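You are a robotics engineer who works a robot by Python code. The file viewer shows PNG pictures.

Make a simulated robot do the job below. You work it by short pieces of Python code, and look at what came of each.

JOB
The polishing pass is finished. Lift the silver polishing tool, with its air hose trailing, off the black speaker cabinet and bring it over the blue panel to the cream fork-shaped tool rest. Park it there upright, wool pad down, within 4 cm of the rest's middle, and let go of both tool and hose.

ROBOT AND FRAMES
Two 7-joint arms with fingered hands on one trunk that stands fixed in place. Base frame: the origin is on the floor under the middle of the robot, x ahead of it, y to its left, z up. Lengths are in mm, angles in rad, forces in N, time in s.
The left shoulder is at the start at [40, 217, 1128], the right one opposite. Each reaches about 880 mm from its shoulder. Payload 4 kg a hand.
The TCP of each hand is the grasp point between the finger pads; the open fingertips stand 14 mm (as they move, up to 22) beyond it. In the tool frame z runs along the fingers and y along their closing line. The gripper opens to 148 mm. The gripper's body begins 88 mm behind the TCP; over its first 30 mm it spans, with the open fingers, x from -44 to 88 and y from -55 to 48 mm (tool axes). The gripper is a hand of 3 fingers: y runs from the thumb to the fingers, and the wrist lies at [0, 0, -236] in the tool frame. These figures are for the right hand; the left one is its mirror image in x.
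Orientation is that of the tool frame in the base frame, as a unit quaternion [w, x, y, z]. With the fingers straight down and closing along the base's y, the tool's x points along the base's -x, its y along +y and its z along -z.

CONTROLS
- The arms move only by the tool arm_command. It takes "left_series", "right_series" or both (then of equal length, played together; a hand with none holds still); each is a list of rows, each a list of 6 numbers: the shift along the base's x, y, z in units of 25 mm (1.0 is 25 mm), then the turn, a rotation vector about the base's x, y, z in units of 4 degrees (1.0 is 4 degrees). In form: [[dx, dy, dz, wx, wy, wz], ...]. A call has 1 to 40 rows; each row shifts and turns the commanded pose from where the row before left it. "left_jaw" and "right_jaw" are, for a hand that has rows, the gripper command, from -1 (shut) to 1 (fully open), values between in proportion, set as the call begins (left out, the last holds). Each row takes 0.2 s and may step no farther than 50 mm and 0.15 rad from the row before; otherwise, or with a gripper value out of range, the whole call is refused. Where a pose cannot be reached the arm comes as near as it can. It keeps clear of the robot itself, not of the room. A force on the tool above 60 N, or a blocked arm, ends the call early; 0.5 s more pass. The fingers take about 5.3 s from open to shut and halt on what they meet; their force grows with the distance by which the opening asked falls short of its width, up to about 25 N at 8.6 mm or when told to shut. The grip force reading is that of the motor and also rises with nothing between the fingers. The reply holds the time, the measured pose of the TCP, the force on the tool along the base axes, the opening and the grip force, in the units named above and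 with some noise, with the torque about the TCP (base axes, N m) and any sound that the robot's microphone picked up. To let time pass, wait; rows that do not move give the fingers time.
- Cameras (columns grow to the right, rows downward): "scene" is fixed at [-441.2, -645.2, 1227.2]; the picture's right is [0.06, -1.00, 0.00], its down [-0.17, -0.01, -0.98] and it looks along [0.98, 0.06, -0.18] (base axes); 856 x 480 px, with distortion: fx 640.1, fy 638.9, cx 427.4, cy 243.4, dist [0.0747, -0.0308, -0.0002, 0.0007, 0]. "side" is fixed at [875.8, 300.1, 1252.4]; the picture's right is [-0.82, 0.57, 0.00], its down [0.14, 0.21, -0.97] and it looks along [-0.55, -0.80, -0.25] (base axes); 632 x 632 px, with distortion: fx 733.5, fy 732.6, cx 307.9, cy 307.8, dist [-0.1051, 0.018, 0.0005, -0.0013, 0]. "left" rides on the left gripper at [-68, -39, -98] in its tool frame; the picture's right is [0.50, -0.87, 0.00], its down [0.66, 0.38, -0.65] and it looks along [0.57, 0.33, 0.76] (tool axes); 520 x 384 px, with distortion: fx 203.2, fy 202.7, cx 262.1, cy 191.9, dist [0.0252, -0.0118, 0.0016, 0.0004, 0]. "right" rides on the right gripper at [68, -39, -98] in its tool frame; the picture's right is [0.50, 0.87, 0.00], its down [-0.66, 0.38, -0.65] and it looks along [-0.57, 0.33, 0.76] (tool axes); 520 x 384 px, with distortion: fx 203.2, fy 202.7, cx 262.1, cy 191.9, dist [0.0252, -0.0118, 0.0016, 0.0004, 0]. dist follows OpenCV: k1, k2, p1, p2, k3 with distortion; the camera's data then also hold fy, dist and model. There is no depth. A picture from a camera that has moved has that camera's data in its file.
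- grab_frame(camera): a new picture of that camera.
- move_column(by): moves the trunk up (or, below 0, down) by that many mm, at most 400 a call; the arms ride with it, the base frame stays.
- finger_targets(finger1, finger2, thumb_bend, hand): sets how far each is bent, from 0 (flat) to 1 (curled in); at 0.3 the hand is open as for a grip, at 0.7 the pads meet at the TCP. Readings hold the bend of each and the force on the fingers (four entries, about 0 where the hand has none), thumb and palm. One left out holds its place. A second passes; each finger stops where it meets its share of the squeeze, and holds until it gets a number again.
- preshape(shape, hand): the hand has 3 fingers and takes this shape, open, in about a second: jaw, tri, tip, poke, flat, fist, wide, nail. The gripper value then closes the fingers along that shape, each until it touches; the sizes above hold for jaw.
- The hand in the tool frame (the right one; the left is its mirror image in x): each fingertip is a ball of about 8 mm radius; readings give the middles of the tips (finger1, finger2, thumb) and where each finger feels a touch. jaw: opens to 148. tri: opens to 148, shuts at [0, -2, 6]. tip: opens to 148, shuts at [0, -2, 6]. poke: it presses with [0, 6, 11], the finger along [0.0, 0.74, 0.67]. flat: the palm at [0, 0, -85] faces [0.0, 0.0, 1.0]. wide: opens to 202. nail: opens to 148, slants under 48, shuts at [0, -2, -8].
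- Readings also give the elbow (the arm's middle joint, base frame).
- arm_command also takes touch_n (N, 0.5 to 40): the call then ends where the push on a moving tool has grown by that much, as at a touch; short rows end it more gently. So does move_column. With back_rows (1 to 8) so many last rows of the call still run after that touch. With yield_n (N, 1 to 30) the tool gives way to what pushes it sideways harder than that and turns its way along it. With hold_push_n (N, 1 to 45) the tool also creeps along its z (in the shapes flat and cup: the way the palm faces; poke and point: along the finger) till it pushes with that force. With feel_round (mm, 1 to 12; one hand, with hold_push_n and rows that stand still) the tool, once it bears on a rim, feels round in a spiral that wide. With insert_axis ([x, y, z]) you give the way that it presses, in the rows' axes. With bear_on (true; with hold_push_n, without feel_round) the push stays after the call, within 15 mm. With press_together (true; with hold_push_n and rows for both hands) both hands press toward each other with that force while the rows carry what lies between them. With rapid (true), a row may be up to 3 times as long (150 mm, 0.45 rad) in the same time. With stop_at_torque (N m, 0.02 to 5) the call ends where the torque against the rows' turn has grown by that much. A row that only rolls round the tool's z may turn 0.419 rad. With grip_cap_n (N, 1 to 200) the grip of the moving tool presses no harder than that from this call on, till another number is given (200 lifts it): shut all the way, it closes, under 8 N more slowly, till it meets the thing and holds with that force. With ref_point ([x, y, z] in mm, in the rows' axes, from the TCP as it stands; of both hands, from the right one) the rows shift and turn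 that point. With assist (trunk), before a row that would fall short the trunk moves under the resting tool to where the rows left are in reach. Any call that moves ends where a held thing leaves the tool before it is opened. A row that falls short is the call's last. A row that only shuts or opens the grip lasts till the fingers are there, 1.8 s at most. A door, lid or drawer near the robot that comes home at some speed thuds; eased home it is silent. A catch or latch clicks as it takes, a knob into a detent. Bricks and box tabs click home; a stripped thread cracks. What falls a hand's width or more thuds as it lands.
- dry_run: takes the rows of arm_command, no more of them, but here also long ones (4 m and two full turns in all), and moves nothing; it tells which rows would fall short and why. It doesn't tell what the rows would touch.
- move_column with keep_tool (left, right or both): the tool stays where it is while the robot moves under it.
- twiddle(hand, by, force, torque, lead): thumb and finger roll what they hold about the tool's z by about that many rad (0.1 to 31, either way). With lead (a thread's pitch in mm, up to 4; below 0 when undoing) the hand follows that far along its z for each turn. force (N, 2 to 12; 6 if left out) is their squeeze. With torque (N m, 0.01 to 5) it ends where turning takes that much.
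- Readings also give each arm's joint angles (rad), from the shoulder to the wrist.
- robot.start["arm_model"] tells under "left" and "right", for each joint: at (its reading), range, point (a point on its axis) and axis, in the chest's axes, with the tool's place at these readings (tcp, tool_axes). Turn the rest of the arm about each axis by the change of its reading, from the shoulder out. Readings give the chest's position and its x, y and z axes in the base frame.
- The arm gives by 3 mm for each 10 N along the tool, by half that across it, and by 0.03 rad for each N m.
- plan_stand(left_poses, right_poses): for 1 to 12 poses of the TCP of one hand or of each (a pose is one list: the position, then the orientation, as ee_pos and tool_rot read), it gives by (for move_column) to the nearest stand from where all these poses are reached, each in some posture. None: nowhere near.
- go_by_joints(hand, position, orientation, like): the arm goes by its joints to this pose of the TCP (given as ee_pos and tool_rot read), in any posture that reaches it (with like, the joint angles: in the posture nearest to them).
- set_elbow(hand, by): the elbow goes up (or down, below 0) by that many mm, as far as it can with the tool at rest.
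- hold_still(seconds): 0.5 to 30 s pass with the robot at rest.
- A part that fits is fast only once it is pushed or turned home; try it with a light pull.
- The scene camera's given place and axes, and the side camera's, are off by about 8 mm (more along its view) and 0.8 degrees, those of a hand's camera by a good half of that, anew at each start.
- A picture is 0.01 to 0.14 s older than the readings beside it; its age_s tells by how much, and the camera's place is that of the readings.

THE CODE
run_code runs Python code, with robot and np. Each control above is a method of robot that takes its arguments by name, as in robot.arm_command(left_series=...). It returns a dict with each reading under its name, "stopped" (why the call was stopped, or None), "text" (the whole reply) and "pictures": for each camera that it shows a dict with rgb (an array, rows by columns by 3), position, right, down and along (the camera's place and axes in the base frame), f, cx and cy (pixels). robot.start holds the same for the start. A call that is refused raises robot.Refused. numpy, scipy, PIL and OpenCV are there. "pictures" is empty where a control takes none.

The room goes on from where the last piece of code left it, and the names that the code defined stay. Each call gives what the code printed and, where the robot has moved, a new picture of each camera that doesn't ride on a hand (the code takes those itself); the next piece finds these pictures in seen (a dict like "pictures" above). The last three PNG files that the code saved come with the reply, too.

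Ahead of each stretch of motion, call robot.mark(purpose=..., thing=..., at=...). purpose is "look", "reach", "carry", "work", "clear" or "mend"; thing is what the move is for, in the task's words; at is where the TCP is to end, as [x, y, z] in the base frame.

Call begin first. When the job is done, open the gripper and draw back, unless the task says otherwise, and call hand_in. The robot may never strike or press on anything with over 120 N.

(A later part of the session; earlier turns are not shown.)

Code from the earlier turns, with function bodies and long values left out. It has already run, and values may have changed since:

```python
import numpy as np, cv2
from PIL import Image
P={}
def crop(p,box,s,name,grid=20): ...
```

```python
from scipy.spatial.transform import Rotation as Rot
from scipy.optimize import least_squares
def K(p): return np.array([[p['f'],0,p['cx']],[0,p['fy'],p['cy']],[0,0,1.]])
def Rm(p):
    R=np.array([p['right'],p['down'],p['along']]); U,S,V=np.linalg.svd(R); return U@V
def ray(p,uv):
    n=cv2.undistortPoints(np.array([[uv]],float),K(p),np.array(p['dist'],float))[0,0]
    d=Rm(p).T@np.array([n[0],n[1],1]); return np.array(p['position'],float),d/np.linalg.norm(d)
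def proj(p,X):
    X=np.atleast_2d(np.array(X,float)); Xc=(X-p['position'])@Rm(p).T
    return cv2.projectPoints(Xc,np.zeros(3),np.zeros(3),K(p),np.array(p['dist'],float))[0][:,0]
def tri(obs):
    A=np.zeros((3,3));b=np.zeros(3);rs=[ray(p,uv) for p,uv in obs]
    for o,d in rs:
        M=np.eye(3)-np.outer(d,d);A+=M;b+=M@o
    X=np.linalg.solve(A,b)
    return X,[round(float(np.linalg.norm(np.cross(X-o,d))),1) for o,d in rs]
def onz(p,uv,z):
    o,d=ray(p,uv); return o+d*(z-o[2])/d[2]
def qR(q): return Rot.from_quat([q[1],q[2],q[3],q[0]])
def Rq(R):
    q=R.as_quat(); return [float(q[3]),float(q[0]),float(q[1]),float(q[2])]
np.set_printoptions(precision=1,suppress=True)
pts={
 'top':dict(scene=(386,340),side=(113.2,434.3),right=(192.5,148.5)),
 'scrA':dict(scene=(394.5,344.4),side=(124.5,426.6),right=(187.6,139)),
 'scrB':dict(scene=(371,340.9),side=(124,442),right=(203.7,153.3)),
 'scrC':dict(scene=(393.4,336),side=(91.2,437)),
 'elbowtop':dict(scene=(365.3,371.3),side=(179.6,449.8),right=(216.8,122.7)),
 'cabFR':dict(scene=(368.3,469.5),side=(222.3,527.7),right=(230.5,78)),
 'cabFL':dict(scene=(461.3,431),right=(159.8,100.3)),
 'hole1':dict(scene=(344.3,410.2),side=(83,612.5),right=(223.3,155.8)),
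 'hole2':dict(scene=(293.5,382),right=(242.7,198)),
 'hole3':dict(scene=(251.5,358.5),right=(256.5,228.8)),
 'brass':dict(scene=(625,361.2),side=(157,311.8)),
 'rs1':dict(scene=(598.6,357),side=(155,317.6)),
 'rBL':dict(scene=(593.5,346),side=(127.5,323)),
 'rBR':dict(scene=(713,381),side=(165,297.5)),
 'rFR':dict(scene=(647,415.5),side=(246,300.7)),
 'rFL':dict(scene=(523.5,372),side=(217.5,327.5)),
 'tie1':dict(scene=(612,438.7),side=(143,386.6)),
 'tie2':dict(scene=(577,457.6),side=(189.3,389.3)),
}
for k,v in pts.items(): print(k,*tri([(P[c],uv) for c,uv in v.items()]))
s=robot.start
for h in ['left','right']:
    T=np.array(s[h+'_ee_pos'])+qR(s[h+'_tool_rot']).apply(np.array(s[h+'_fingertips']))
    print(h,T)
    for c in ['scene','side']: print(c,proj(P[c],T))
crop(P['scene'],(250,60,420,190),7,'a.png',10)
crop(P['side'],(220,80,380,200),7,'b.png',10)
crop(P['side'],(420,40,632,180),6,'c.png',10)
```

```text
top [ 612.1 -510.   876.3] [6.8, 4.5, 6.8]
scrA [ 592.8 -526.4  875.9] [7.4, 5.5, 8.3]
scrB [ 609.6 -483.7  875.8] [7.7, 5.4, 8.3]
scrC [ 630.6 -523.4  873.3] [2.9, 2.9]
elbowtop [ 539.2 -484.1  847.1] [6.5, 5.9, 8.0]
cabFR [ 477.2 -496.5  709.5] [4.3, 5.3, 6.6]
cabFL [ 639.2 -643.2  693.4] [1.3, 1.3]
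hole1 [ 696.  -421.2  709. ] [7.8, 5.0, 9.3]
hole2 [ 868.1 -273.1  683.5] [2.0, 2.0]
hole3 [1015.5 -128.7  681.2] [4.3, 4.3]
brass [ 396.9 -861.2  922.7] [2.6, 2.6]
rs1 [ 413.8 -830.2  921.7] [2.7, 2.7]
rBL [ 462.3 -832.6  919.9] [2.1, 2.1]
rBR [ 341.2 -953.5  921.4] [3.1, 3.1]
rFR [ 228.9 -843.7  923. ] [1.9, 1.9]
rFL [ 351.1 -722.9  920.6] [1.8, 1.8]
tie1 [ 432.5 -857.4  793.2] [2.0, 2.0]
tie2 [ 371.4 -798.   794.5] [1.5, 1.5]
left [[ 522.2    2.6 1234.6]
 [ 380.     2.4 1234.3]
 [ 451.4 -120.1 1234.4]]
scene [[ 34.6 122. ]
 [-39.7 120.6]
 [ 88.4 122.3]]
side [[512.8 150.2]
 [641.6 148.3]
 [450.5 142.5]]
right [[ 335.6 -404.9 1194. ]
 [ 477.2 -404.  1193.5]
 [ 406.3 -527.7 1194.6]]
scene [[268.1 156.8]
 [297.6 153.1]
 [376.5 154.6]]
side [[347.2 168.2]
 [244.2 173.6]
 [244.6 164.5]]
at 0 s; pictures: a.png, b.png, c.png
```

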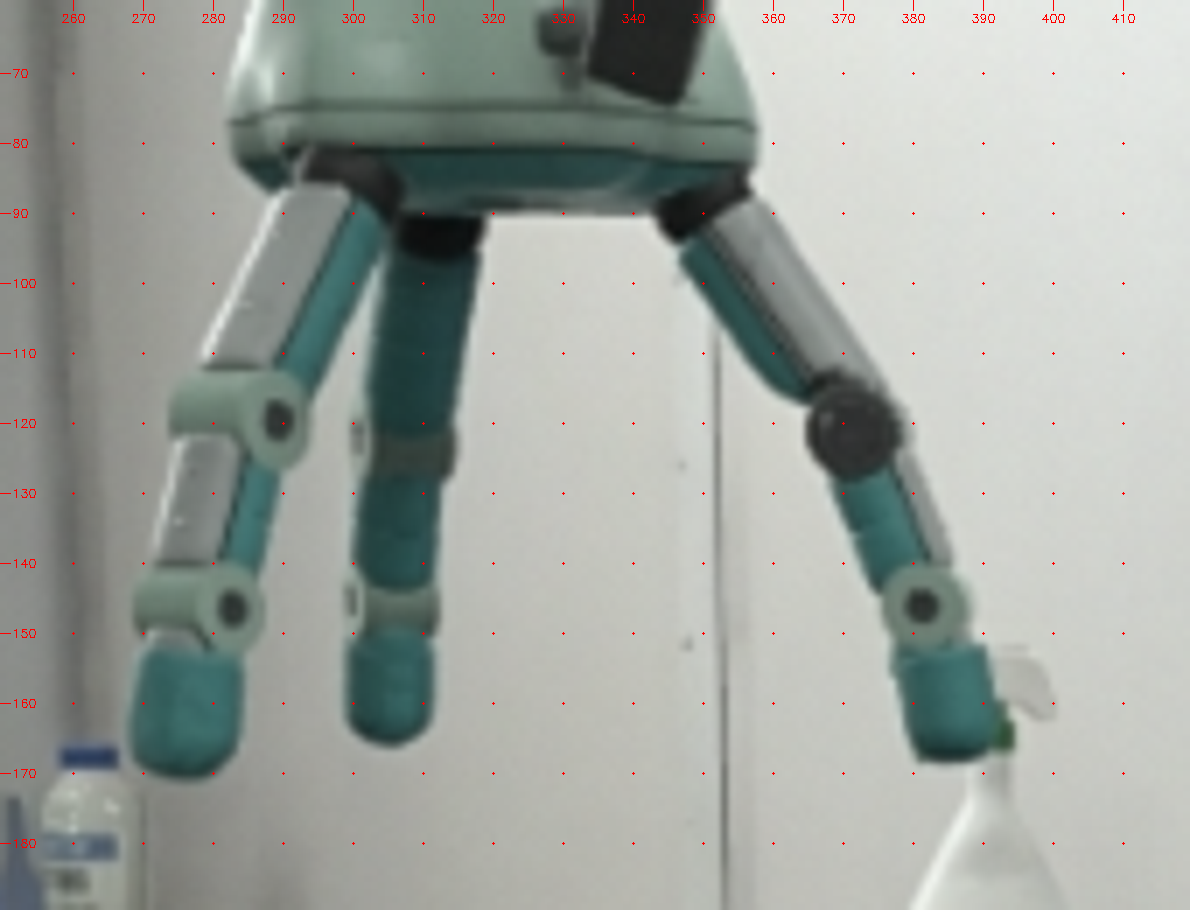

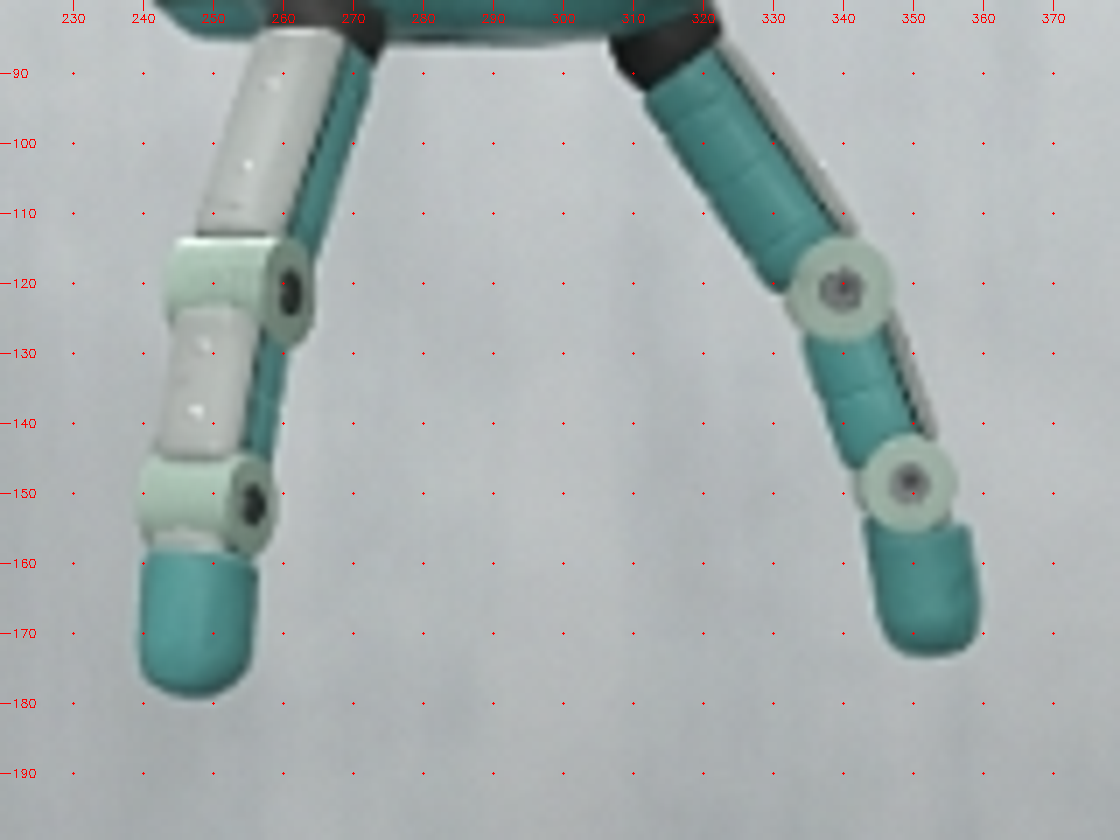

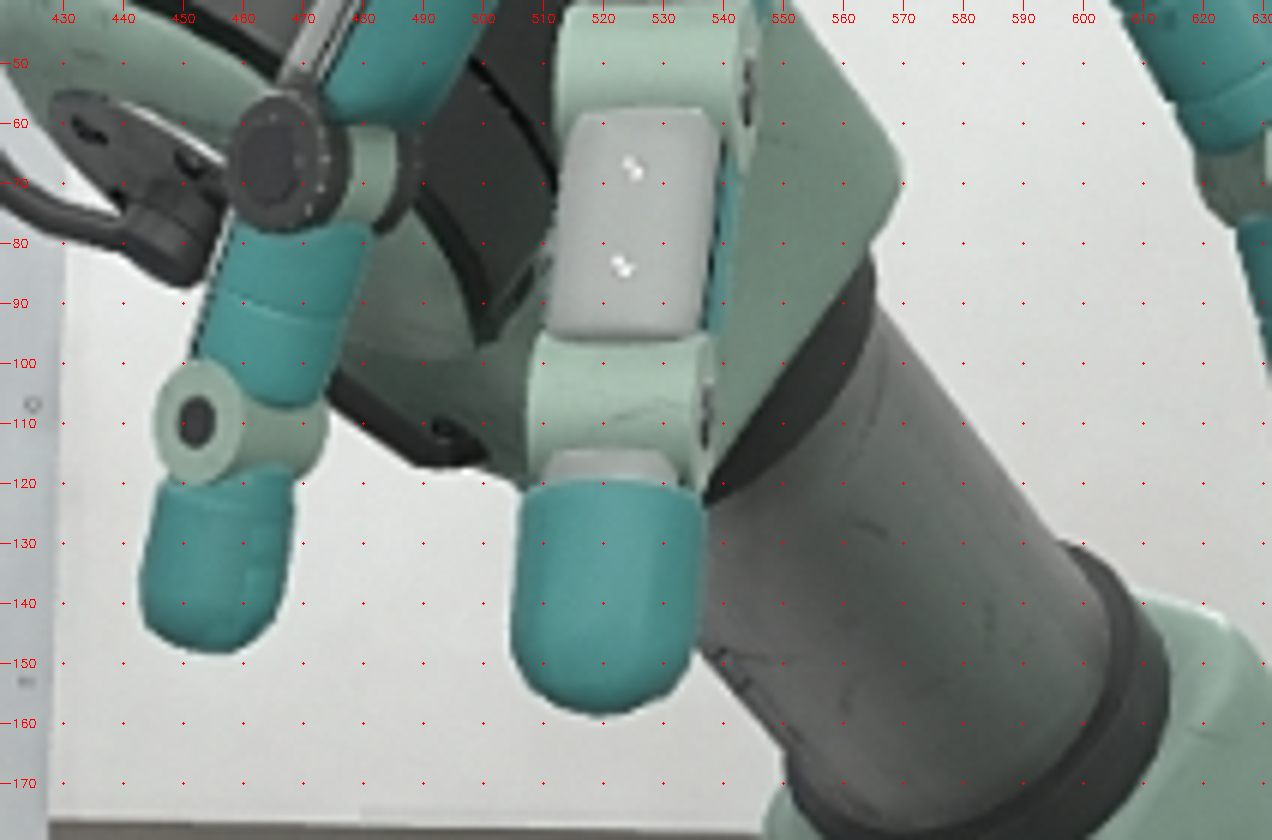

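```python
TT={h:np.array(s[h+'_ee_pos'])+qR(s[h+'_tool_rot']).apply(np.array([[71,41,6],[-71,41,6],[0,-82,6]])*([1,1,1] if h=='right' else [-1,1,1])) for h in ['left','right']}
known=[('scene',TT['right'][0],(276,164.5)),('scene',TT['right'][1],(305.2,160.5)),('scene',TT['right'][2],(385.3,162.5)),('scene',TT['left'][2],(96.5,129)),
('side',TT['right'][0],(352,166.6)),('side',TT['right'][1],(247.4,171.9)),('side',TT['left'][0],(520,145.3)),('side',TT['left'][2],(455,138))]
def adj(p,x):
    R=Rm(p); R2=Rot.from_rotvec(x[3:6]).as_matrix()@R
    q=dict(p); q['position']=np.array(p['position'])+R.T@x[:3]; q['right'],q['down'],q['along']=R2; return q
cams=['scene','side','right']
names=list(pts)
X0=np.array([tri([(P[c],uv) for c,uv in pts[k].items()])[0] for k in names])
def res(x):
    C={c:adj(P[c],x[6*i:6*i+6]) for i,c in enumerate(cams)}
    X=x[18:].reshape(-1,3); r=[]
    for i,c in enumerate(cams):
        f=.55 if c=='right' else 1
        r+=list(x[6*i:6*i+3]/(np.array([5,5,8])*f))+list(x[6*i+3:6*i+6]/(np.radians(.55)*f))
    for c,Xk,uv in known: r+=list((proj(C[c],Xk)[0]-uv)/1.0)
    for k,Xk in zip(names,X):
        for c,uv in pts[k].items(): r+=list((proj(C[c],Xk)[0]-uv)/(1.5 if k[0]=='r' and k!='rs1' or k in('hole2','hole3') else .6))
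    return np.array(r)
sol=least_squares(res,np.r_[np.zeros(18),X0.ravel()],x_scale='jac')
print(sol.cost)
DX={c:sol.x[6*i:6*i+6] for i,c in enumerate(cams)}
for c in cams: print(c,DX[c][:3],np.degrees(DX[c][3:])*10)
C={c:adj(P[c],DX[c]) for c in cams}
W={}
for k,v in pts.items():
    W[k],e=tri([(C[c],uv) for c,uv in v.items()]); print(k,W[k],e)
for c,Xk,uv in known: print(c,proj(C[c],Xk)[0]-uv)
print(proj(C['right'],TT['right']),proj(P['right'],TT['right']))
crop(P['scene'],(330,0,560,400),3,'a.png',20)
crop(P['side'],(0,200,240,480),4,'b.png',20)
crop(P['scene'],(656,0,856,480),3,'c.png',20)
```

```text
12.634553709981928
scene [-8.4 -0.   2.7] [-7.3  1.   2.6]
side [0.5 3.6 4.3] [-1.7  3.7  0.1]
right [ 2.9 -0.   1.7] [ 0.2 -3.4  0.7]
top [ 614.5 -502.3  883. ] [0.6, 0.9, 1.1]
scrA [ 595.5 -518.7  882.6] [0.4, 0.4, 0.6]
scrB [ 612.  -476.2  882.4] [0.4, 0.4, 0.6]
scrC [ 639.8 -511.6  882.5] [0.2, 0.2]
elbowtop [ 542.1 -477.1  854. ] [0.2, 0.5, 0.6]
cabFR [ 480.7 -489.8  718.3] [1.1, 0.6, 0.9]
cabFL [ 626.5 -632.1  716.6] [0.6, 0.6]
hole1 [ 697.  -413.7  718.3] [2.4, 0.4, 2.3]
hole2 [ 838.  -275.4  714.2] [0.6, 0.6]
hole3 [ 974.2 -138.3  715.2] [1.8, 1.8]
brass [ 409.1 -852.2  929.2] [0.2, 0.2]
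rs1 [ 425.8 -820.9  928.4] [0.0, 0.0]
rBL [ 473.8 -822.9  927.1] [1.1, 1.1]
rBR [ 353.7 -945.6  927.5] [0.6, 0.6]
rFR [ 242.5 -836.2  927.8] [0.9, 0.9]
rFL [ 364.2 -713.4  926.5] [0.1, 0.1]
tie1 [ 444.3 -848.2  801.1] [0.1, 0.1]
tie2 [ 383.8 -789.1  801.7] [0.2, 0.2]
scene [ 0.1 -0.3]
scene [ 0.1 -0.2]
scene [-1.1  0.6]
scene [-0.   0.2]
side [-0.3  0.1]
side [ 0.1 -0.6]
side [-0.4 -0.2]
side [0.6 0.7]
[[395.4 114.6]
 [257.2 251. ]
 [113.4 112.9]] [[400.6 115.4]
 [261.7 250.6]
 [123.3 114.7]]
at 0 s; pictures: a.png, b.png, c.png
```

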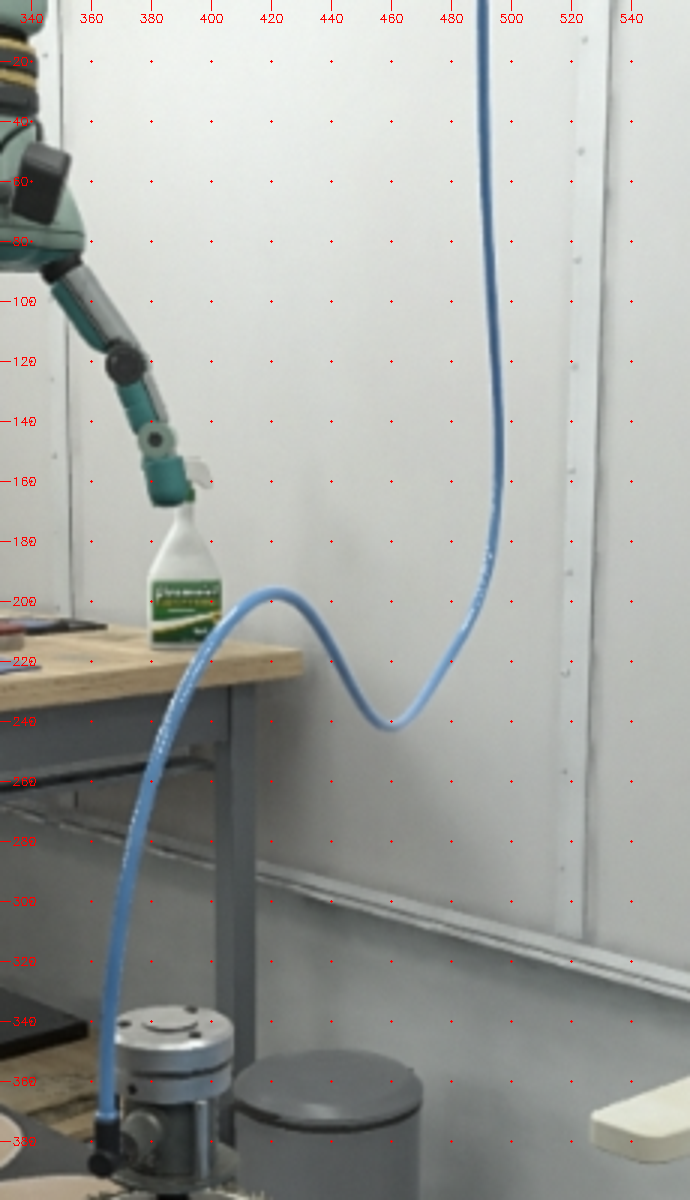

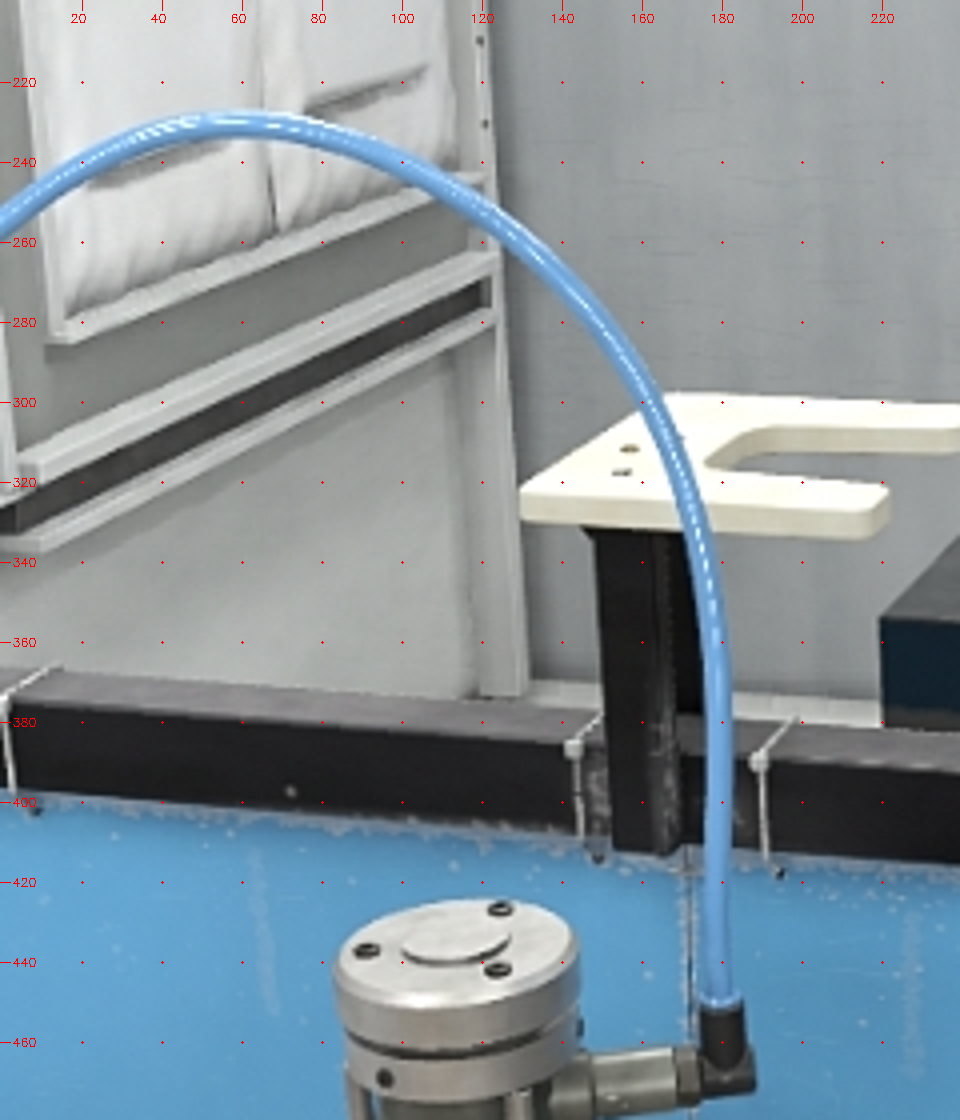

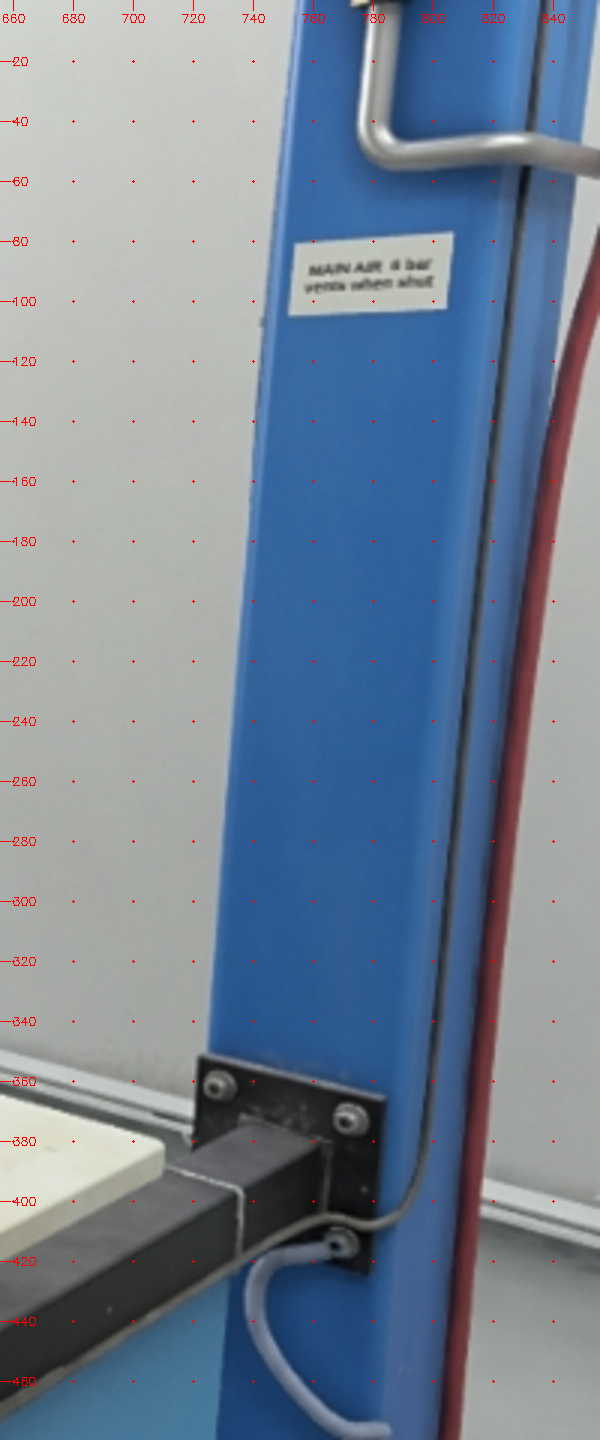

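```python
from scipy.interpolate import splprep,splev
def curve(pl,n=400):
    t,u=splprep(np.array(pl,float).T,s=0); return np.array(splev(np.linspace(0,1,n),t)).T
hs=curve([(365.3,371),(365.5,350),(367,325),(370.5,300),(375,277),(381,255),(389,232),(399,214),(410,202),(421,197),(431,201),(440,214),(450,234),(460,242),(470,235),(481,217),(490,198),(495,170),(495,130),(492,70),(490.5,0)],1000)
hside=[(179.6,449),(179,425),(179.5,400),(179.5,375),(177.5,350),(172,322),(163,300),(150,281),(135,264),(120,252),(100,240),(80,233),(58,230),(40,232.5),(20,242),(0,255)]
H=[]
for uv in hside:
    best=[]
    for i,u in enumerate(hs[:560]):
        X,e=tri([(C['side'],uv),(C['scene'],u)]); best.append((e[0],i,X))
    e=np.array([b[0] for b in best]); loc=[i for i in range(1,len(e)-1) if e[i]<=e[i-1] and e[i]<e[i+1] and e[i]<3]
    print(uv,[(best[i][0],i,best[i][2],proj(C['right'],best[i][2])[0]) for i in loc])
# far hose in right cam
for uv in [(0,342),(9,331),(110,231),(140,204),(170,173)]:
    best=[]
    for i,u in enumerate(hs):
        X,e=tri([(C['right'],uv),(C['scene'],u)]); best.append((e[0],i,X))
    e=np.array([b[0] for b in best]); loc=[i for i in range(1,len(e)-1) if e[i]<=e[i-1] and e[i]<e[i+1] and e[i]<5]
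    print('R',uv,[(best[i][0],i,best[i][2]) for i in loc])
ax=np.mean([W['scrA'],W['scrB'],W['scrC']],0); print('axis',ax)
def rz(c,uv):
    o,d=ray(C[c],uv); t=np.dot(ax[:2]-o[:2],d[:2])/np.dot(d[:2],d[:2]); X=o+t*d; return round(np.linalg.norm(X[:2]-ax[:2]),1),round(X[2],1)
for n,uv in dict(capTL=(82.7,443),capTR=(144.3,435),capBL=(84.5,455),capBR=(145,448),ringL=(85.5,460),ringBL=(86,466),ringBR=(144,460),flL=(86,501),flR=(150.5,494),backL=(78,529),backR=(163.5,520),woolL=(58,547),woolR=(185,537)).items(): print(n,rz('side',uv))
for n,uv in dict(capTR=(407.5,342),capBR=(407.5,351),ringBR=(406.5,360),flR=(410,387),woolL=(342,421),woolR=(430.5,417)).items(): print(n,rz('scene',uv))
ctr=np.mean([W[k] for k in ['rBL','rBR','rFR','rFL']],0); print('rest ctr',ctr)
u=(W['rBL']+W['rBR']-W['rFL']-W['rFR']);u[2]=0;u/=np.linalg.norm(u); v=np.cross([0,0,1],u); print(u*100,v*100)
for c,l in dict(scene=[(526.5,372),(547,378.7),(560,376.5),(585,368),(597,366.3),(610,368.5),(640,378),(645.5,382.5),(640,387),(619,403),(645,414),(710,381.5),(593,346.5),(625,361.2),(598.6,357),(638.7,369)],side=[(129.5,322),(215,327.3),(221.7,322),(218,320.5),(185,317.3),(175.5,315),(184,308.5),(195,306),(235,306.5),(244.5,302),(240,300.5),(166,297.5)]).items():
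    for uv in l:
        X=onz(C[c],uv,928)-ctr; print(c,uv,round(X@u,1),round(X@v,1))
```

```text
(179.6, 449) []
(179, 425) [(0.1, 37, array([ 540.1, -478. ,  886.4]), array([214.3, 127.6]))]
(179.5, 400) [(0.1, 73, array([ 536.8, -480.2,  917.7]), array([211.2, 132.3]))]
(179.5, 375) [(0.2, 109, array([ 533.5, -483.8,  948.4]), array([206.8, 137.1]))]
(177.5, 350) [(0.1, 145, array([ 532.2, -488.9,  978.4]), array([200.8, 142.9]))]
(172, 322) [(0.2, 189, array([ 534.8, -495.5, 1012.7]), array([191.3, 152.5]))]
(163, 300) [(0.1, 225, array([ 542. , -502.3, 1039.5]), array([180.7, 163.3]))]
(150, 281) [(0.0, 258, array([ 554.6, -508.7, 1063.1]), array([168.7, 176.8]))]
(135, 264) [(0.2, 289, array([ 569.1, -516.4, 1084.3]), array([155. , 191.1]))]
(120, 252) [(0.1, 312, array([ 583.9, -523.9, 1099. ]), array([142.5, 203.2])), (0.1, 467, array([ 554.1, -608.2, 1083.5]), array([ 76.7, 152.8])), (0.1, 521, array([ 542.4, -641.4, 1077.4]), array([ 45.8, 129.1]))]
(100, 240) [(0.1, 337, array([ 603.6, -534.2, 1113.6]), array([126.7, 217.3])), (0.0, 433, array([ 583.7, -595.4, 1103.8]), array([ 77.6, 184.7])), (0.1, 550, array([ 564.5, -654.5, 1094.2]), array([ 21.3, 146.6]))]
(80, 233) [(0.1, 356, array([ 623.6, -544.3, 1122.6]), array([112.9, 228.6])), (0.1, 411, array([ 611.4, -585.4, 1116.5]), array([ 80., 209.]))]
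(58, 230) [(0.1, 372, array([ 646. , -554.9, 1126.9]), array([100.9, 237.8])), (0.8, 378, array([ 644.8, -559.8, 1127. ]), array([ 96.7, 236.2])), (0.9, 380, array([ 644.3, -561.5, 1126.8]), array([ 95.4, 235.5])), (0.0, 393, array([ 641.2, -572.5, 1124.3]), array([ 87.2, 230.2]))]
(40, 232.5) [(0.0, 375, array([ 666.5, -555.9, 1125.7]), array([ 99.6, 244.4])), (0.3, 379, array([ 665.8, -559.3, 1125.5]), array([ 97. , 243.4])), (0.1, 389, array([ 663.6, -568. , 1123.9]), array([ 90.7, 239.8]))]
(20, 242) [(0.1, 362, array([ 692.6, -543. , 1119. ]), array([110.7, 251.9])), (0.1, 404, array([ 685.2, -577.8, 1113.7]), array([ 86.9, 239.7]))]
(0, 255) [(0.2, 349, array([ 717.9, -530.9, 1108.9]), array([120.9, 256. ])), (0.0, 420, array([ 707.6, -585.2, 1099.6]), array([ 86.9, 238.3]))]
R (0, 342) [(0.1, 683, array([1083. , -702.6, 1176.7]))]
R (9, 331) [(0.0, 664, array([1087.4, -702.4, 1154.1]))]
R (110, 231) [(0.1, 360, array([ 628.6, -546.7, 1124.2]))]
R (140, 204) [(0.0, 316, array([ 583.2, -525.8, 1102.1]))]
R (170, 173) [(0.1, 256, array([ 547.3, -509. , 1062.7]))]
axis [ 615.8 -502.2  882.5]
capTL (np.float64(36.0), np.float64(877.1))
capTR (np.float64(36.9), np.float64(878.9))
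capBL (np.float64(35.3), np.float64(861.3))
capBR (np.float64(36.6), np.float64(861.7))
ringL (np.float64(34.7), np.float64(854.6))
ringBL (np.float64(34.8), np.float64(846.6))
ringBR (np.float64(34.4), np.float64(845.8))
flL (np.float64(38.9), np.float64(800.1))
flR (np.float64(39.3), np.float64(798.7))
backL (np.float64(51.8), np.float64(763.9))
backR (np.float64(53.1), np.float64(760.8))
woolL (np.float64(77.8), np.float64(744.9))
woolR (np.float64(78.6), np.float64(734.5))
capTR (np.float64(36.4), np.float64(879.2))
capBR (np.float64(36.4), np.float64(863.0))
ringBR (np.float64(34.7), np.float64(846.8))
flR (np.float64(40.8), np.float64(797.9))
woolL (np.float64(77.4), np.float64(740.9))
woolR (np.float64(76.7), np.float64(743.9))
rest ctr [ 358.6 -829.6  927.2]
[ 71.  -70.4   0. ] [70.4 71.  -0. ]
scene (526.5, 372) -78.2 81.2
scene (547, 378.7) -76.8 49.6
scene (560, 376.5) -58.1 43.6
scene (585, 368) -8.1 41.0
scene (597, 366.3) 9.4 34.5
scene (610, 368.5) 15.4 18.9
scene (640, 378) 14.8 -24.1
scene (645.5, 382.5) 6.3 -36.4
scene (640, 387) -12.2 -39.8
scene (619, 403) -74.0 -49.7
scene (645, 414) -78.3 -84.0
scene (710, 381.5) 70.7 -85.4
scene (593, 346.5) 75.5 85.1
scene (625, 361.2) 55.4 21.5
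scene (598.6, 357) 42.6 54.0
scene (638.7, 369) 42.6 -6.1
side (129.5, 322) 73.1 86.0
side (215, 327.3) -74.9 90.6
side (221.7, 322) -76.1 58.4
side (218, 320.5) -67.3 50.7
side (185, 317.3) -6.8 41.3
side (175.5, 315) 14.2 30.1
side (184, 308.5) 15.3 -14.5
side (195, 306) 2.1 -34.9
side (235, 306.5) -68.8 -44.2
side (244.5, 302) -76.5 -79.0
side (240, 300.5) -65.4 -88.5
side (166, 297.5) 76.8 -86.5
at 0 s; pictures: none, as the robot has not moved
```

```python
hose=np.array([(542,-477,835),(542,-477,854),(540.1,-478,886),(536.8,-480.2,918),(533.5,-483.8,948),(532.2,-488.9,978),(534.8,-495.5,1013),(542,-502.3,1039.5),(554.6,-508.7,1063),(569,-516.4,1084),(584,-524,1099),(603.6,-534,1113.6),(623.6,-544,1122.6),(646,-555,1127),(664,-568,1124),(685,-578,1114),(708,-585,1100)])
hoseC=curve(hose,200)
R0=qR([0,0,1,0])
def grasp_R(yaw,d,th):
    dv=np.array([np.cos(np.radians(d)),np.sin(np.radians(d)),0])
    return Rot.from_rotvec(np.cross([0,0,1],dv)*np.radians(th))*Rot.from_euler('z',yaw,degrees=True)*R0
def hand_spheres(rho):
    S=[]
    for a in (30,150,270):
        e=np.array([np.cos(np.radians(a)),np.sin(np.radians(a)),0])
        kn=[(25,-130,18),(38,-95,16),(38,-85,12),(38+(rho-38)*.75,-42,12),(rho,-8,11),(rho,12,9)]
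        for (r0,z0,q0),(r1,z1,q1) in zip(kn,kn[1:]):
            for t in np.linspace(0,1,5): S.append([*(e*(r0+(r1-r0)*t)+[0,0,z0+(z1-z0)*t]),q0+(q1-q0)*t])
    for z in range(-100,-200,-15): S.append([0,0,z,36])
    S+=[[0,0,-215,45],[0,0,-236,50],[68,-39,-105,22],[75,-43,-122,22]]
    return np.array(S)
def clear(p,R,rho,cur=hoseC):
    S=hand_spheres(rho); X=p+R.apply(S[:,:3]); D=np.linalg.norm(X[:,None]-cur[None],axis=2)-S[:,3:4]-4
    i=np.unravel_index(D.argmin(),D.shape); return D.min(),S[i[0],:3]
def bez(Pts,t):
    Q=np.array(Pts,float)
    while len(Q)>1: Q=Q[:-1]*(1-t)+Q[1:]*t
    return Q[0]
def rows_from(poses):
    return [[float(x) for x in np.r_[(b[0]-a[0])/25,np.degrees((b[1]*a[1].inv()).as_rotvec())/4]] for a,b in zip(poses,poses[1:])]
def path(Pts,Ra,Rb,n,r0=0,r1=1):
    ts=np.linspace(0,1,400); X=np.array([bez(Pts,t) for t in ts]); L=np.r_[0,np.cumsum(np.linalg.norm(np.diff(X,axis=0),axis=1))]
    rv=(Rb*Ra.inv()).as_rotvec(); out=[]
    for k in range(n+1):
        a=k/n; f=a*a*(3-2*a); t=np.interp(f*L[-1],L,ts); g=np.clip((a-r0)/(r1-r0),0,1); g=g*g*(3-2*g)
        out.append((bez(Pts,t),Rot.from_rotvec(rv*g)*Ra))
    return out
Rg=grasp_R(70,100,17); zt=Rg.apply([0,0,1])
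pg=np.array([ax[0],ax[1],863])-14*zt
p0=np.array(s['right_ee_pos']); Rs=qR(s['right_tool_rot'])
ppre=pg-55*zt
ps=path([p0,(560,-350,1130),pg-170*zt+[15,25,0],ppre],Rs,Rg,20,0,.8)
for p,R in ps+[(pg,Rg)]: print(p,*clear(p,R,64))
print(robot.dry_run(right_series=rows_from(ps+[(pg,Rg)]))['text'])
for turn in (0,20,30,45):
    Rz=Rot.from_euler('z',turn,degrees=True)
    pp=np.array([ctr[0],ctr[1],928])+Rz.apply(pg-[ax[0],ax[1],717]); Rp=Rz*Rg
    w=pp-236*Rp.apply([0,0,1])
    print(turn,pp,w,np.linalg.norm(w[:2]-[40,-217]))
    print(robot.plan_stand(right_poses=[[*map(float,pp),*Rq(Rp)],[*map(float,pp+[0,0,35]),*Rq(Rp)],[*map(float,pp-70*Rp.apply([0,0,1])),*Rq(Rp)]])['text'])
```

```text
[ 406.7 -445.6 1200. ] 167.64737520219163 [-55.4  32.   12. ]
[ 409.  -444.2 1199. ] 167.07856288645274 [-55.4  32.   12. ]
[ 415.4 -440.3 1196. ] 165.6088564655485 [-55.4  32.   12. ]
[ 425.7 -434.4 1191. ] 154.61444000331372 [ -0. -64.  12.]
[ 439.3 -427.  1184.1] 137.6757435623206 [ -0. -64.  12.]
[ 455.9 -419.1 1175.1] 118.15609611247598 [ -0. -64.  12.]
[ 474.9 -411.4 1163.8] 97.71058687250284 [ -0. -64.  12.]
[ 495.8 -404.9 1150.1] 78.79431096858721 [ -0. -64.  12.]
[ 517.5 -400.7 1133.8] 65.00020524214763 [ -0. -64.  12.]
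[ 539.1 -399.7 1114.9] 60.28475880285622 [ -0. -64.  12.]
[ 559.1 -402.6 1093.7] 65.69116817838689 [ -0. -64.  12.]
[ 576.4 -409.1 1071. ] 61.21089934176365 [55.4 32.  12. ]
[ 590.2 -418.5 1047.6] 36.921723728765784 [55.4 32.  12. ]
[ 600.2 -429.7 1024.6] 18.709181550496787 [55.4 32.  12. ]
[ 606.9 -441.5 1002.7] 12.308185817523011 [55.4 32.   7. ]
[ 610.9 -452.7  982.5] 12.678933321707607 [55.4 32.  -8. ]
[ 612.7 -462.7  964.7] 4.992673686665007 [  75.  -43. -122.]
[ 613.2 -471.   949.9] 6.312960052303659 [  75.  -43. -122.]
[ 612.9 -477.1  938.6] 11.98336839754279 [  75.  -43. -122.]
[ 612.5 -481.   931.5] 16.84052686941589 [  75.  -43. -122.]
[ 612.3 -482.3  929. ] 18.678826217313535 [  75.  -43. -122.]
[ 615.1 -498.1  876.4] 29.183594436882842 [ 32.9  19.  -95. ]
every row is in reach
right fingertips at the last pose, as now bent (base frame): [[550.0, -550.0, 884.0], [600.0, -422.0, 848.0], [690.0, -525.0, 884.0]]
0 [ 357.8 -825.5 1087.4] [ 345.9 -757.6 1313.1] 621.1143116830272
by: None
20 [ 356.5 -826.  1087.4] [ 322.  -766.3 1313.1] 617.4317416732875
by: None
30 [ 355.9 -826.4 1087.4] [ 311.6 -773.6 1313.1] 619.2944712016811
by: None
45 [ 355.2 -827.2 1087.4] [ 298.7 -787.6 1313.1] 626.5363154452572
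by: None
at 0 s; pictures: scene, side
```

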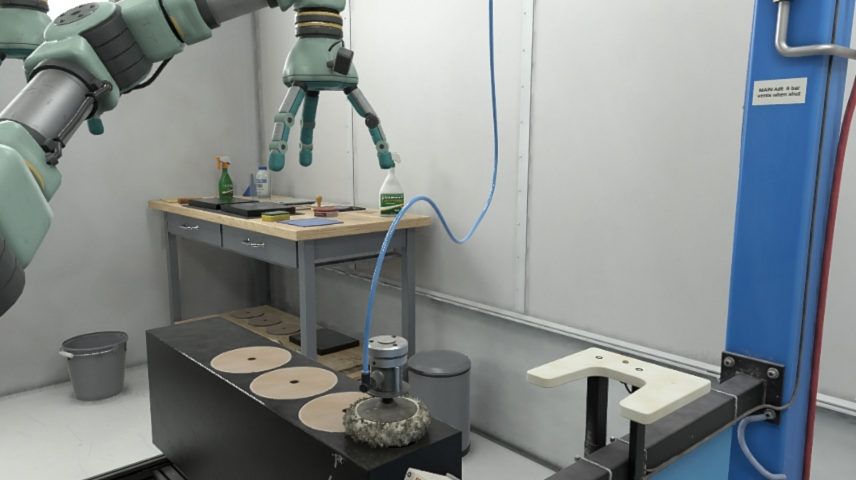

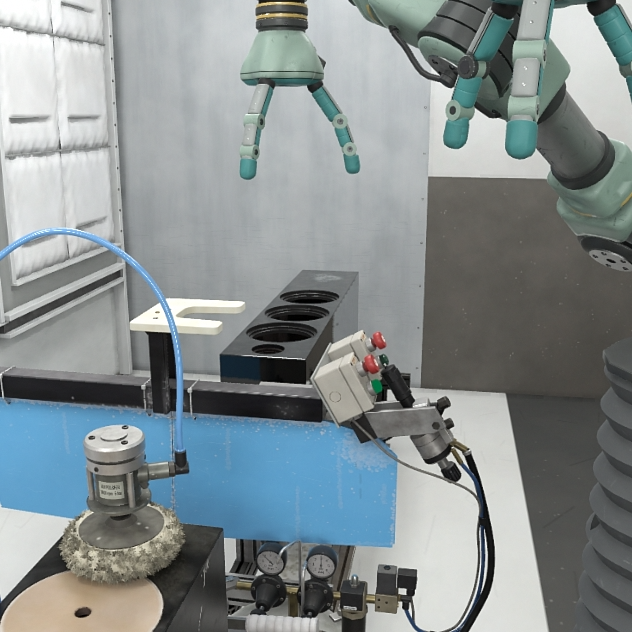

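```python
import time
am=s['arm_model']['right']
def fk(q):
    R=np.eye(3);t=np.zeros(3);J=[]
    for i in range(7):
        a=np.array(am['axis'][i]);a/=np.linalg.norm(a);p=np.array(am['point'][i])
        J.append(R@p+t)
        Ri=Rot.from_rotvec(a*(q[i]-am['at'][i])).as_matrix()
        t=t+R@(p-Ri@p);R=R@Ri
    return R@np.array(am['tcp'])+t,R@np.array(am['tool_axes']).T,np.array(J)
for q4 in (0.035,0.2,0.3,0.4,0.5,0.6,0.7,0.8,1.0):
    q=list(am['at']);q[3]=q4;p,R,J=fk(q);print(q4,np.linalg.norm(J[5]-J[1]))
t0=time.time()
for th in (17,22,27,32):
  for turn in (0,30):
    Rg_=grasp_R(70,100,th); pg_=np.array([ax[0],ax[1],863])-14*Rg_.apply([0,0,1])
    Rz=Rot.from_euler('z',turn,degrees=True)
    pp=np.array([ctr[0],ctr[1],928])+Rz.apply(pg_-[ax[0],ax[1],717]); Rp=Rz*Rg_
    print(th,turn,robot.plan_stand(right_poses=[[*map(float,pp),*Rq(Rp)]])['text'],'|',robot.dry_run(right_series=rows_from([(p0,Rs),(pp-[0,0,190],Rp)]))['text'],time.time()-t0)
```

```text
0.035 643.9832001416049
0.2 645.8798276891423
0.3 644.9295351238596
0.4 642.3967372073506
0.5 638.2881152938605
0.6 632.6145195864946
0.7 625.3909581874125
0.8 616.6365832434379
1.0 594.6326298800511
17 0 by: None | every row is in reach
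right fingertips at the last pose, as now bent (base frame): [[293.0, -878.0, 905.0], [343.0, -749.0, 869.0], [433.0, -853.0, 905.0]] 0.24266552925109863
17 30 by: None | every row is in reach
right fingertips at the last pose, as now bent (base frame): [[326.0, -903.0, 905.0], [305.0, -767.0, 869.0], [435.0, -811.0, 905.0]] 0.49931979179382324
22 0 by: 100.0 | every row is in reach
right fingertips at the last pose, as now bent (base frame): [[293.0, -876.0, 908.0], [343.0, -751.0, 862.0], [433.0, -851.0, 909.0]] 0.7758927345275879
22 30 by: 100.0 | every row is in reach
right fingertips at the last pose, as now bent (base frame): [[325.0, -901.0, 908.0], [306.0, -768.0, 862.0], [433.0, -810.0, 909.0]] 1.0294480323791504
27 0 by: 100.0 | every row is in reach
right fingertips at the last pose, as now bent (base frame): [[292.0, -874.0, 911.0], [343.0, -753.0, 855.0], [432.0, -849.0, 912.0]] 1.2752230167388916
27 30 by: 100.0 | every row is in reach
right fingertips at the last pose, as now bent (base frame): [[323.0, -900.0, 911.0], [307.0, -770.0, 855.0], [432.0, -808.0, 912.0]] 1.5515484809875488
32 0 by: 100.0 | every row is in reach
right fingertips at the last pose, as now bent (base frame): [[292.0, -871.0, 914.0], [344.0, -756.0, 849.0], [432.0, -846.0, 914.0]] 1.8167665004730225
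32 30 by: 100.0 | every row is in reach
right fingertips at the last pose, as now bent (base frame): [[322.0, -898.0, 914.0], [309.0, -772.0, 849.0], [431.0, -806.0, 914.0]] 2.1036500930786133
at 0 s; pictures: scene, side
```

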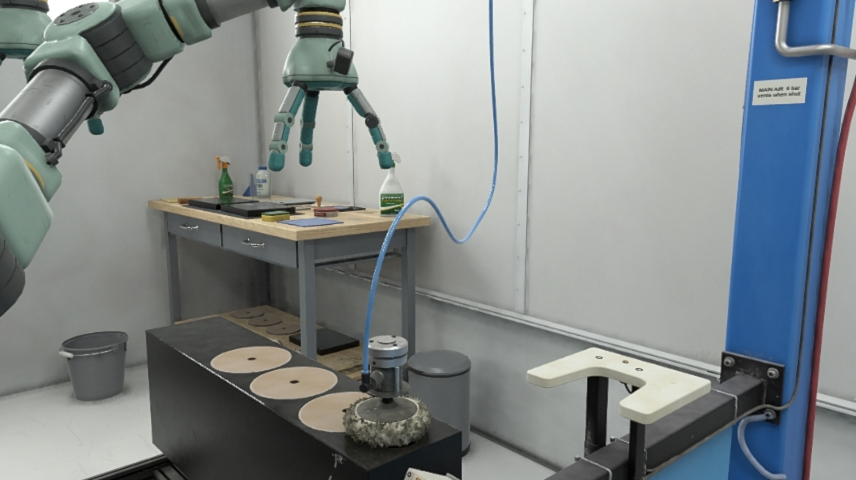

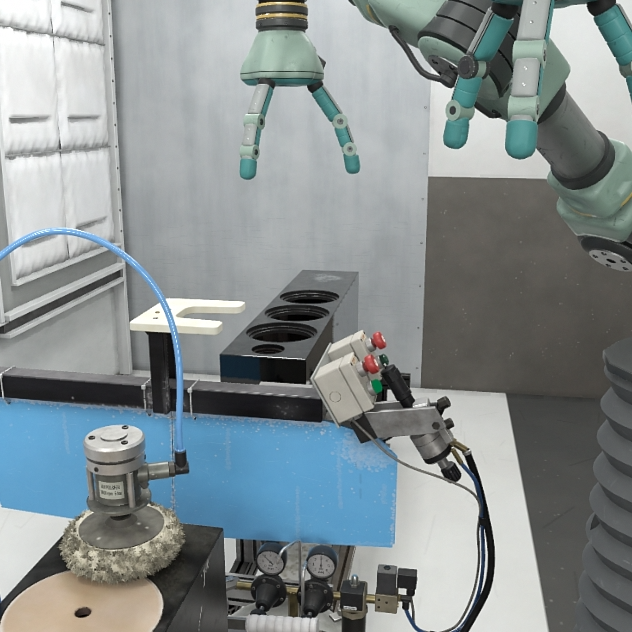

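```python
Rg=grasp_R(70,100,20); zt=Rg.apply([0,0,1])
pg=np.array([ax[0],ax[1],864])-14*zt
ppre=pg+[0,32,45]
ps=path([p0,(590,-320,1090),pg+[5,125,140],ppre],Rs,Rg,20,0,.75)
for p,R in ps+[((pg+ppre)/2,Rg),(pg,Rg)]: print(p,*clear(p,R,62),round(np.linalg.norm(p-236*R.apply([0,0,1])-[40,-217,1128])))
for turn in (20,30,40,50):
    Rz=Rot.from_euler('z',turn,degrees=True)
    pp=np.array([ctr[0],ctr[1],928])+Rz.apply(pg-[ax[0],ax[1],717]); Rp=Rz*Rg
    dz=np.array([0,0,180])
    seq=ps[::2]+[(pg,Rg),(pg+[0,0,40],Rg)]+path([pg+[0,0,40],pg+[-40,-40,80],pp-dz+[40,60,50],pp-dz+[0,0,25]],Rg,Rp,10)[1:]+[(pp-dz,Rp),(pp-dz+[-60,100,120],Rp)]
    print(turn,pp,robot.dry_run(right_series=rows_from(seq))['text'])
```

```text
[ 406.7 -445.6 1200. ] 168.07369172357585 [-53.7  31.   12. ] 531
[ 408.9 -444.1 1198.7] 167.40316660472698 [-53.7  31.   12. ] 531
[ 415.3 -439.8 1194.8] 165.72668611497897 [-53.7  31.   12. ] 531
[ 425.3 -433.1 1188.6] 153.57567046509035 [ -0. -62.  12.] 531
[ 438.7 -424.5 1180.2] 136.31032340018993 [ -0. -62.  12.] 532
[ 454.8 -414.6 1169.7] 117.16103028463891 [ -0. -62.  12.] 534
[ 473.2 -403.9 1157.1] 98.65800090617421 [ -0. -62.  12.] 536
[ 493.5 -393.3 1142.3] 84.58280172804916 [ -0. -62.  12.] 540
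[ 515.  -383.5 1125.4] 79.29071527465783 [ -0. -62.  12.] 545
[ 537.1 -375.8 1106.1] 84.66532239635372 [ -0. -62.  12.] 551
[ 558.7 -371.7 1084.2] 97.67560003591355 [ -0. -62.  12.] 557
[ 578.1 -372.7 1060.2] 87.60494268009167 [53.7 31.  12. ] 563
[ 593.6 -379.6 1035.2] 69.66222406268713 [53.7 31.  12. ] 568
[ 604.3 -391.6 1011. ] 53.2854415779954 [53.7 31.  12. ] 572
[ 610.6 -406.4  988.9] 39.2368225672084 [53.7 31.  12. ] 574
[ 613.8 -421.6  969.7] 28.42197878076736 [53.7 31.  12. ] 577
[ 615.1 -435.8  953.4] 22.35854894702978 [53.7 31.  12. ] 580
[ 615.4 -448.   940.3] 19.40065867268919 [53.7 31.  -8. ] 583
[ 615.3 -457.4  930.5] 19.655316836382966 [53.7 31.  -8. ] 584
[ 615.1 -463.3  924.3] 20.22572406742899 [ 51.1  29.5 -25. ] 586
[ 614.9 -465.4  922.2] 20.470355999778747 [ 51.1  29.5 -25. ] 586
[ 614.9 -481.4  899.7] 23.96284041383406 [ 48.5  28.  -42. ] 591
[ 614.9 -497.4  877.2] 27.772737448700752 [ 32.9  19.  -95. ] 597
20 [ 356.2 -825.4 1088.2] every row is in reach
right fingertips at the last pose, as now bent (base frame): [[253.0, -796.0, 1038.0], [257.0, -660.0, 996.0], [376.0, -724.0, 1038.0]]
30 [ 355.5 -825.9 1088.2] every row is in reach
right fingertips at the last pose, as now bent (base frame): [[266.0, -802.0, 1038.0], [246.0, -668.0, 996.0], [374.0, -711.0, 1038.0]]
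40 [ 354.9 -826.5 1088.2] every row is in reach
right fingertips at the last pose, as now bent (base frame): [[279.0, -806.0, 1038.0], [236.0, -678.0, 996.0], [370.0, -697.0, 1038.0]]
50 [ 354.4 -827.2 1088.2] every row is in reach
right fingertips at the last pose, as now bent (base frame): [[292.0, -808.0, 1038.0], [228.0, -689.0, 996.0], [363.0, -685.0, 1038.0]]
at 0 s; pictures: scene, side
```

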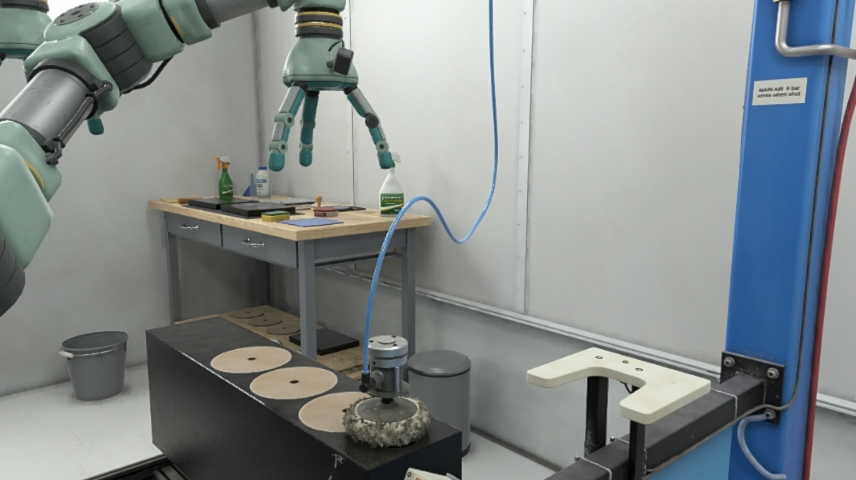

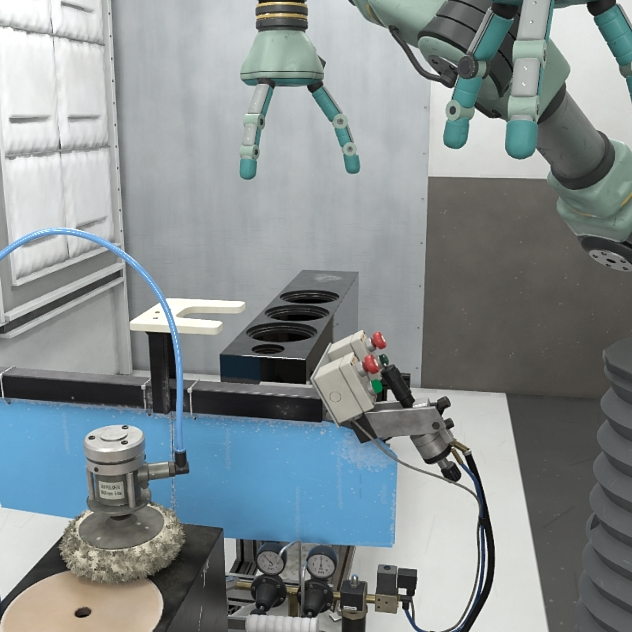

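```python
robot.mark(purpose="reach",thing="silver polishing tool",at=[float(x) for x in pg])
r=robot.arm_command(right_series=rows_from(ps),right_jaw=0.46)
print(r['text'])
cmd=ps[-1]
P1={c:robot.grab_frame(camera=c)['pictures'][c] for c in cams}; r1=r
crop(P1['right'],(0,0,520,384),3,'a.png',20)
crop(P1['side'],(20,300,240,600),4,'b.png',20)
crop(P1['scene'],(280,200,480,460),5,'c.png',20)
```

```text
time: 6.0
left_ee_pos: [450.7, -38.3, 1240.5]
left_tool_rot: [-0.001, -0.002, 1.0, 0.0]
left_force: [0.0, -1.1, 1.2]
left_torque: [0.0, -0.01, -0.03]
left_grip_width: 147.9
left_gripper_force: 0.0
left_shape: jaw
left_bend: [0.3, 0.3, 0.3]
left_finger forces: [0.0, 0.1, 0.0, 0.0, 0.0, 0.0]
left_fingertips: [[-71.6, 40.8, 5.8], [70.6, 41.2, 6.3], [-0.3, -81.6, 6.1]]
left_joint angles: [2.377, -0.019, -1.765, 1.005, -1.635, 2.321, -1.37]
left_elbow: [297.9, 179.8, 1387.5]
right_ee_pos: [613.0, -465.3, 925.0]
right_tool_rot: [-0.072, -0.564, 0.807, -0.159]
right_force: [0.3, 0.6, 0.5]
right_torque: [0.0, -0.01, -0.03]
right_grip_width: 103.3
right_gripper_force: 0.1
right_shape: jaw
right_bend: [0.41, 0.41, 0.42]
right_finger forces: [0.0, 0.0, 0.1, 0.1, 0.0, 0.0]
right_fingertips: [[54.4, 30.9, 6.1], [-54.3, 31.7, 6.9], [-0.6, -61.7, 6.0]]
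right_joint angles: [1.859, -0.12, 2.103, 1.122, 0.555, 1.148, -0.719]
right_elbow: [393.6, -200.4, 1216.2]
right joints allow a turn about the tool's z of: [4.189, -2.618]
trunk travel left (down, up): [-298.0, 207.0]
chest position: [6.3, -1.7, 1127.5]
chest axes: [[1.0, 0.0, -0.0049], [0.0, 1.0, 0.001], [0.0049, -0.001, 1.0]]
at 6 s; pictures: scene, side, a.png, b.png, c.png
```

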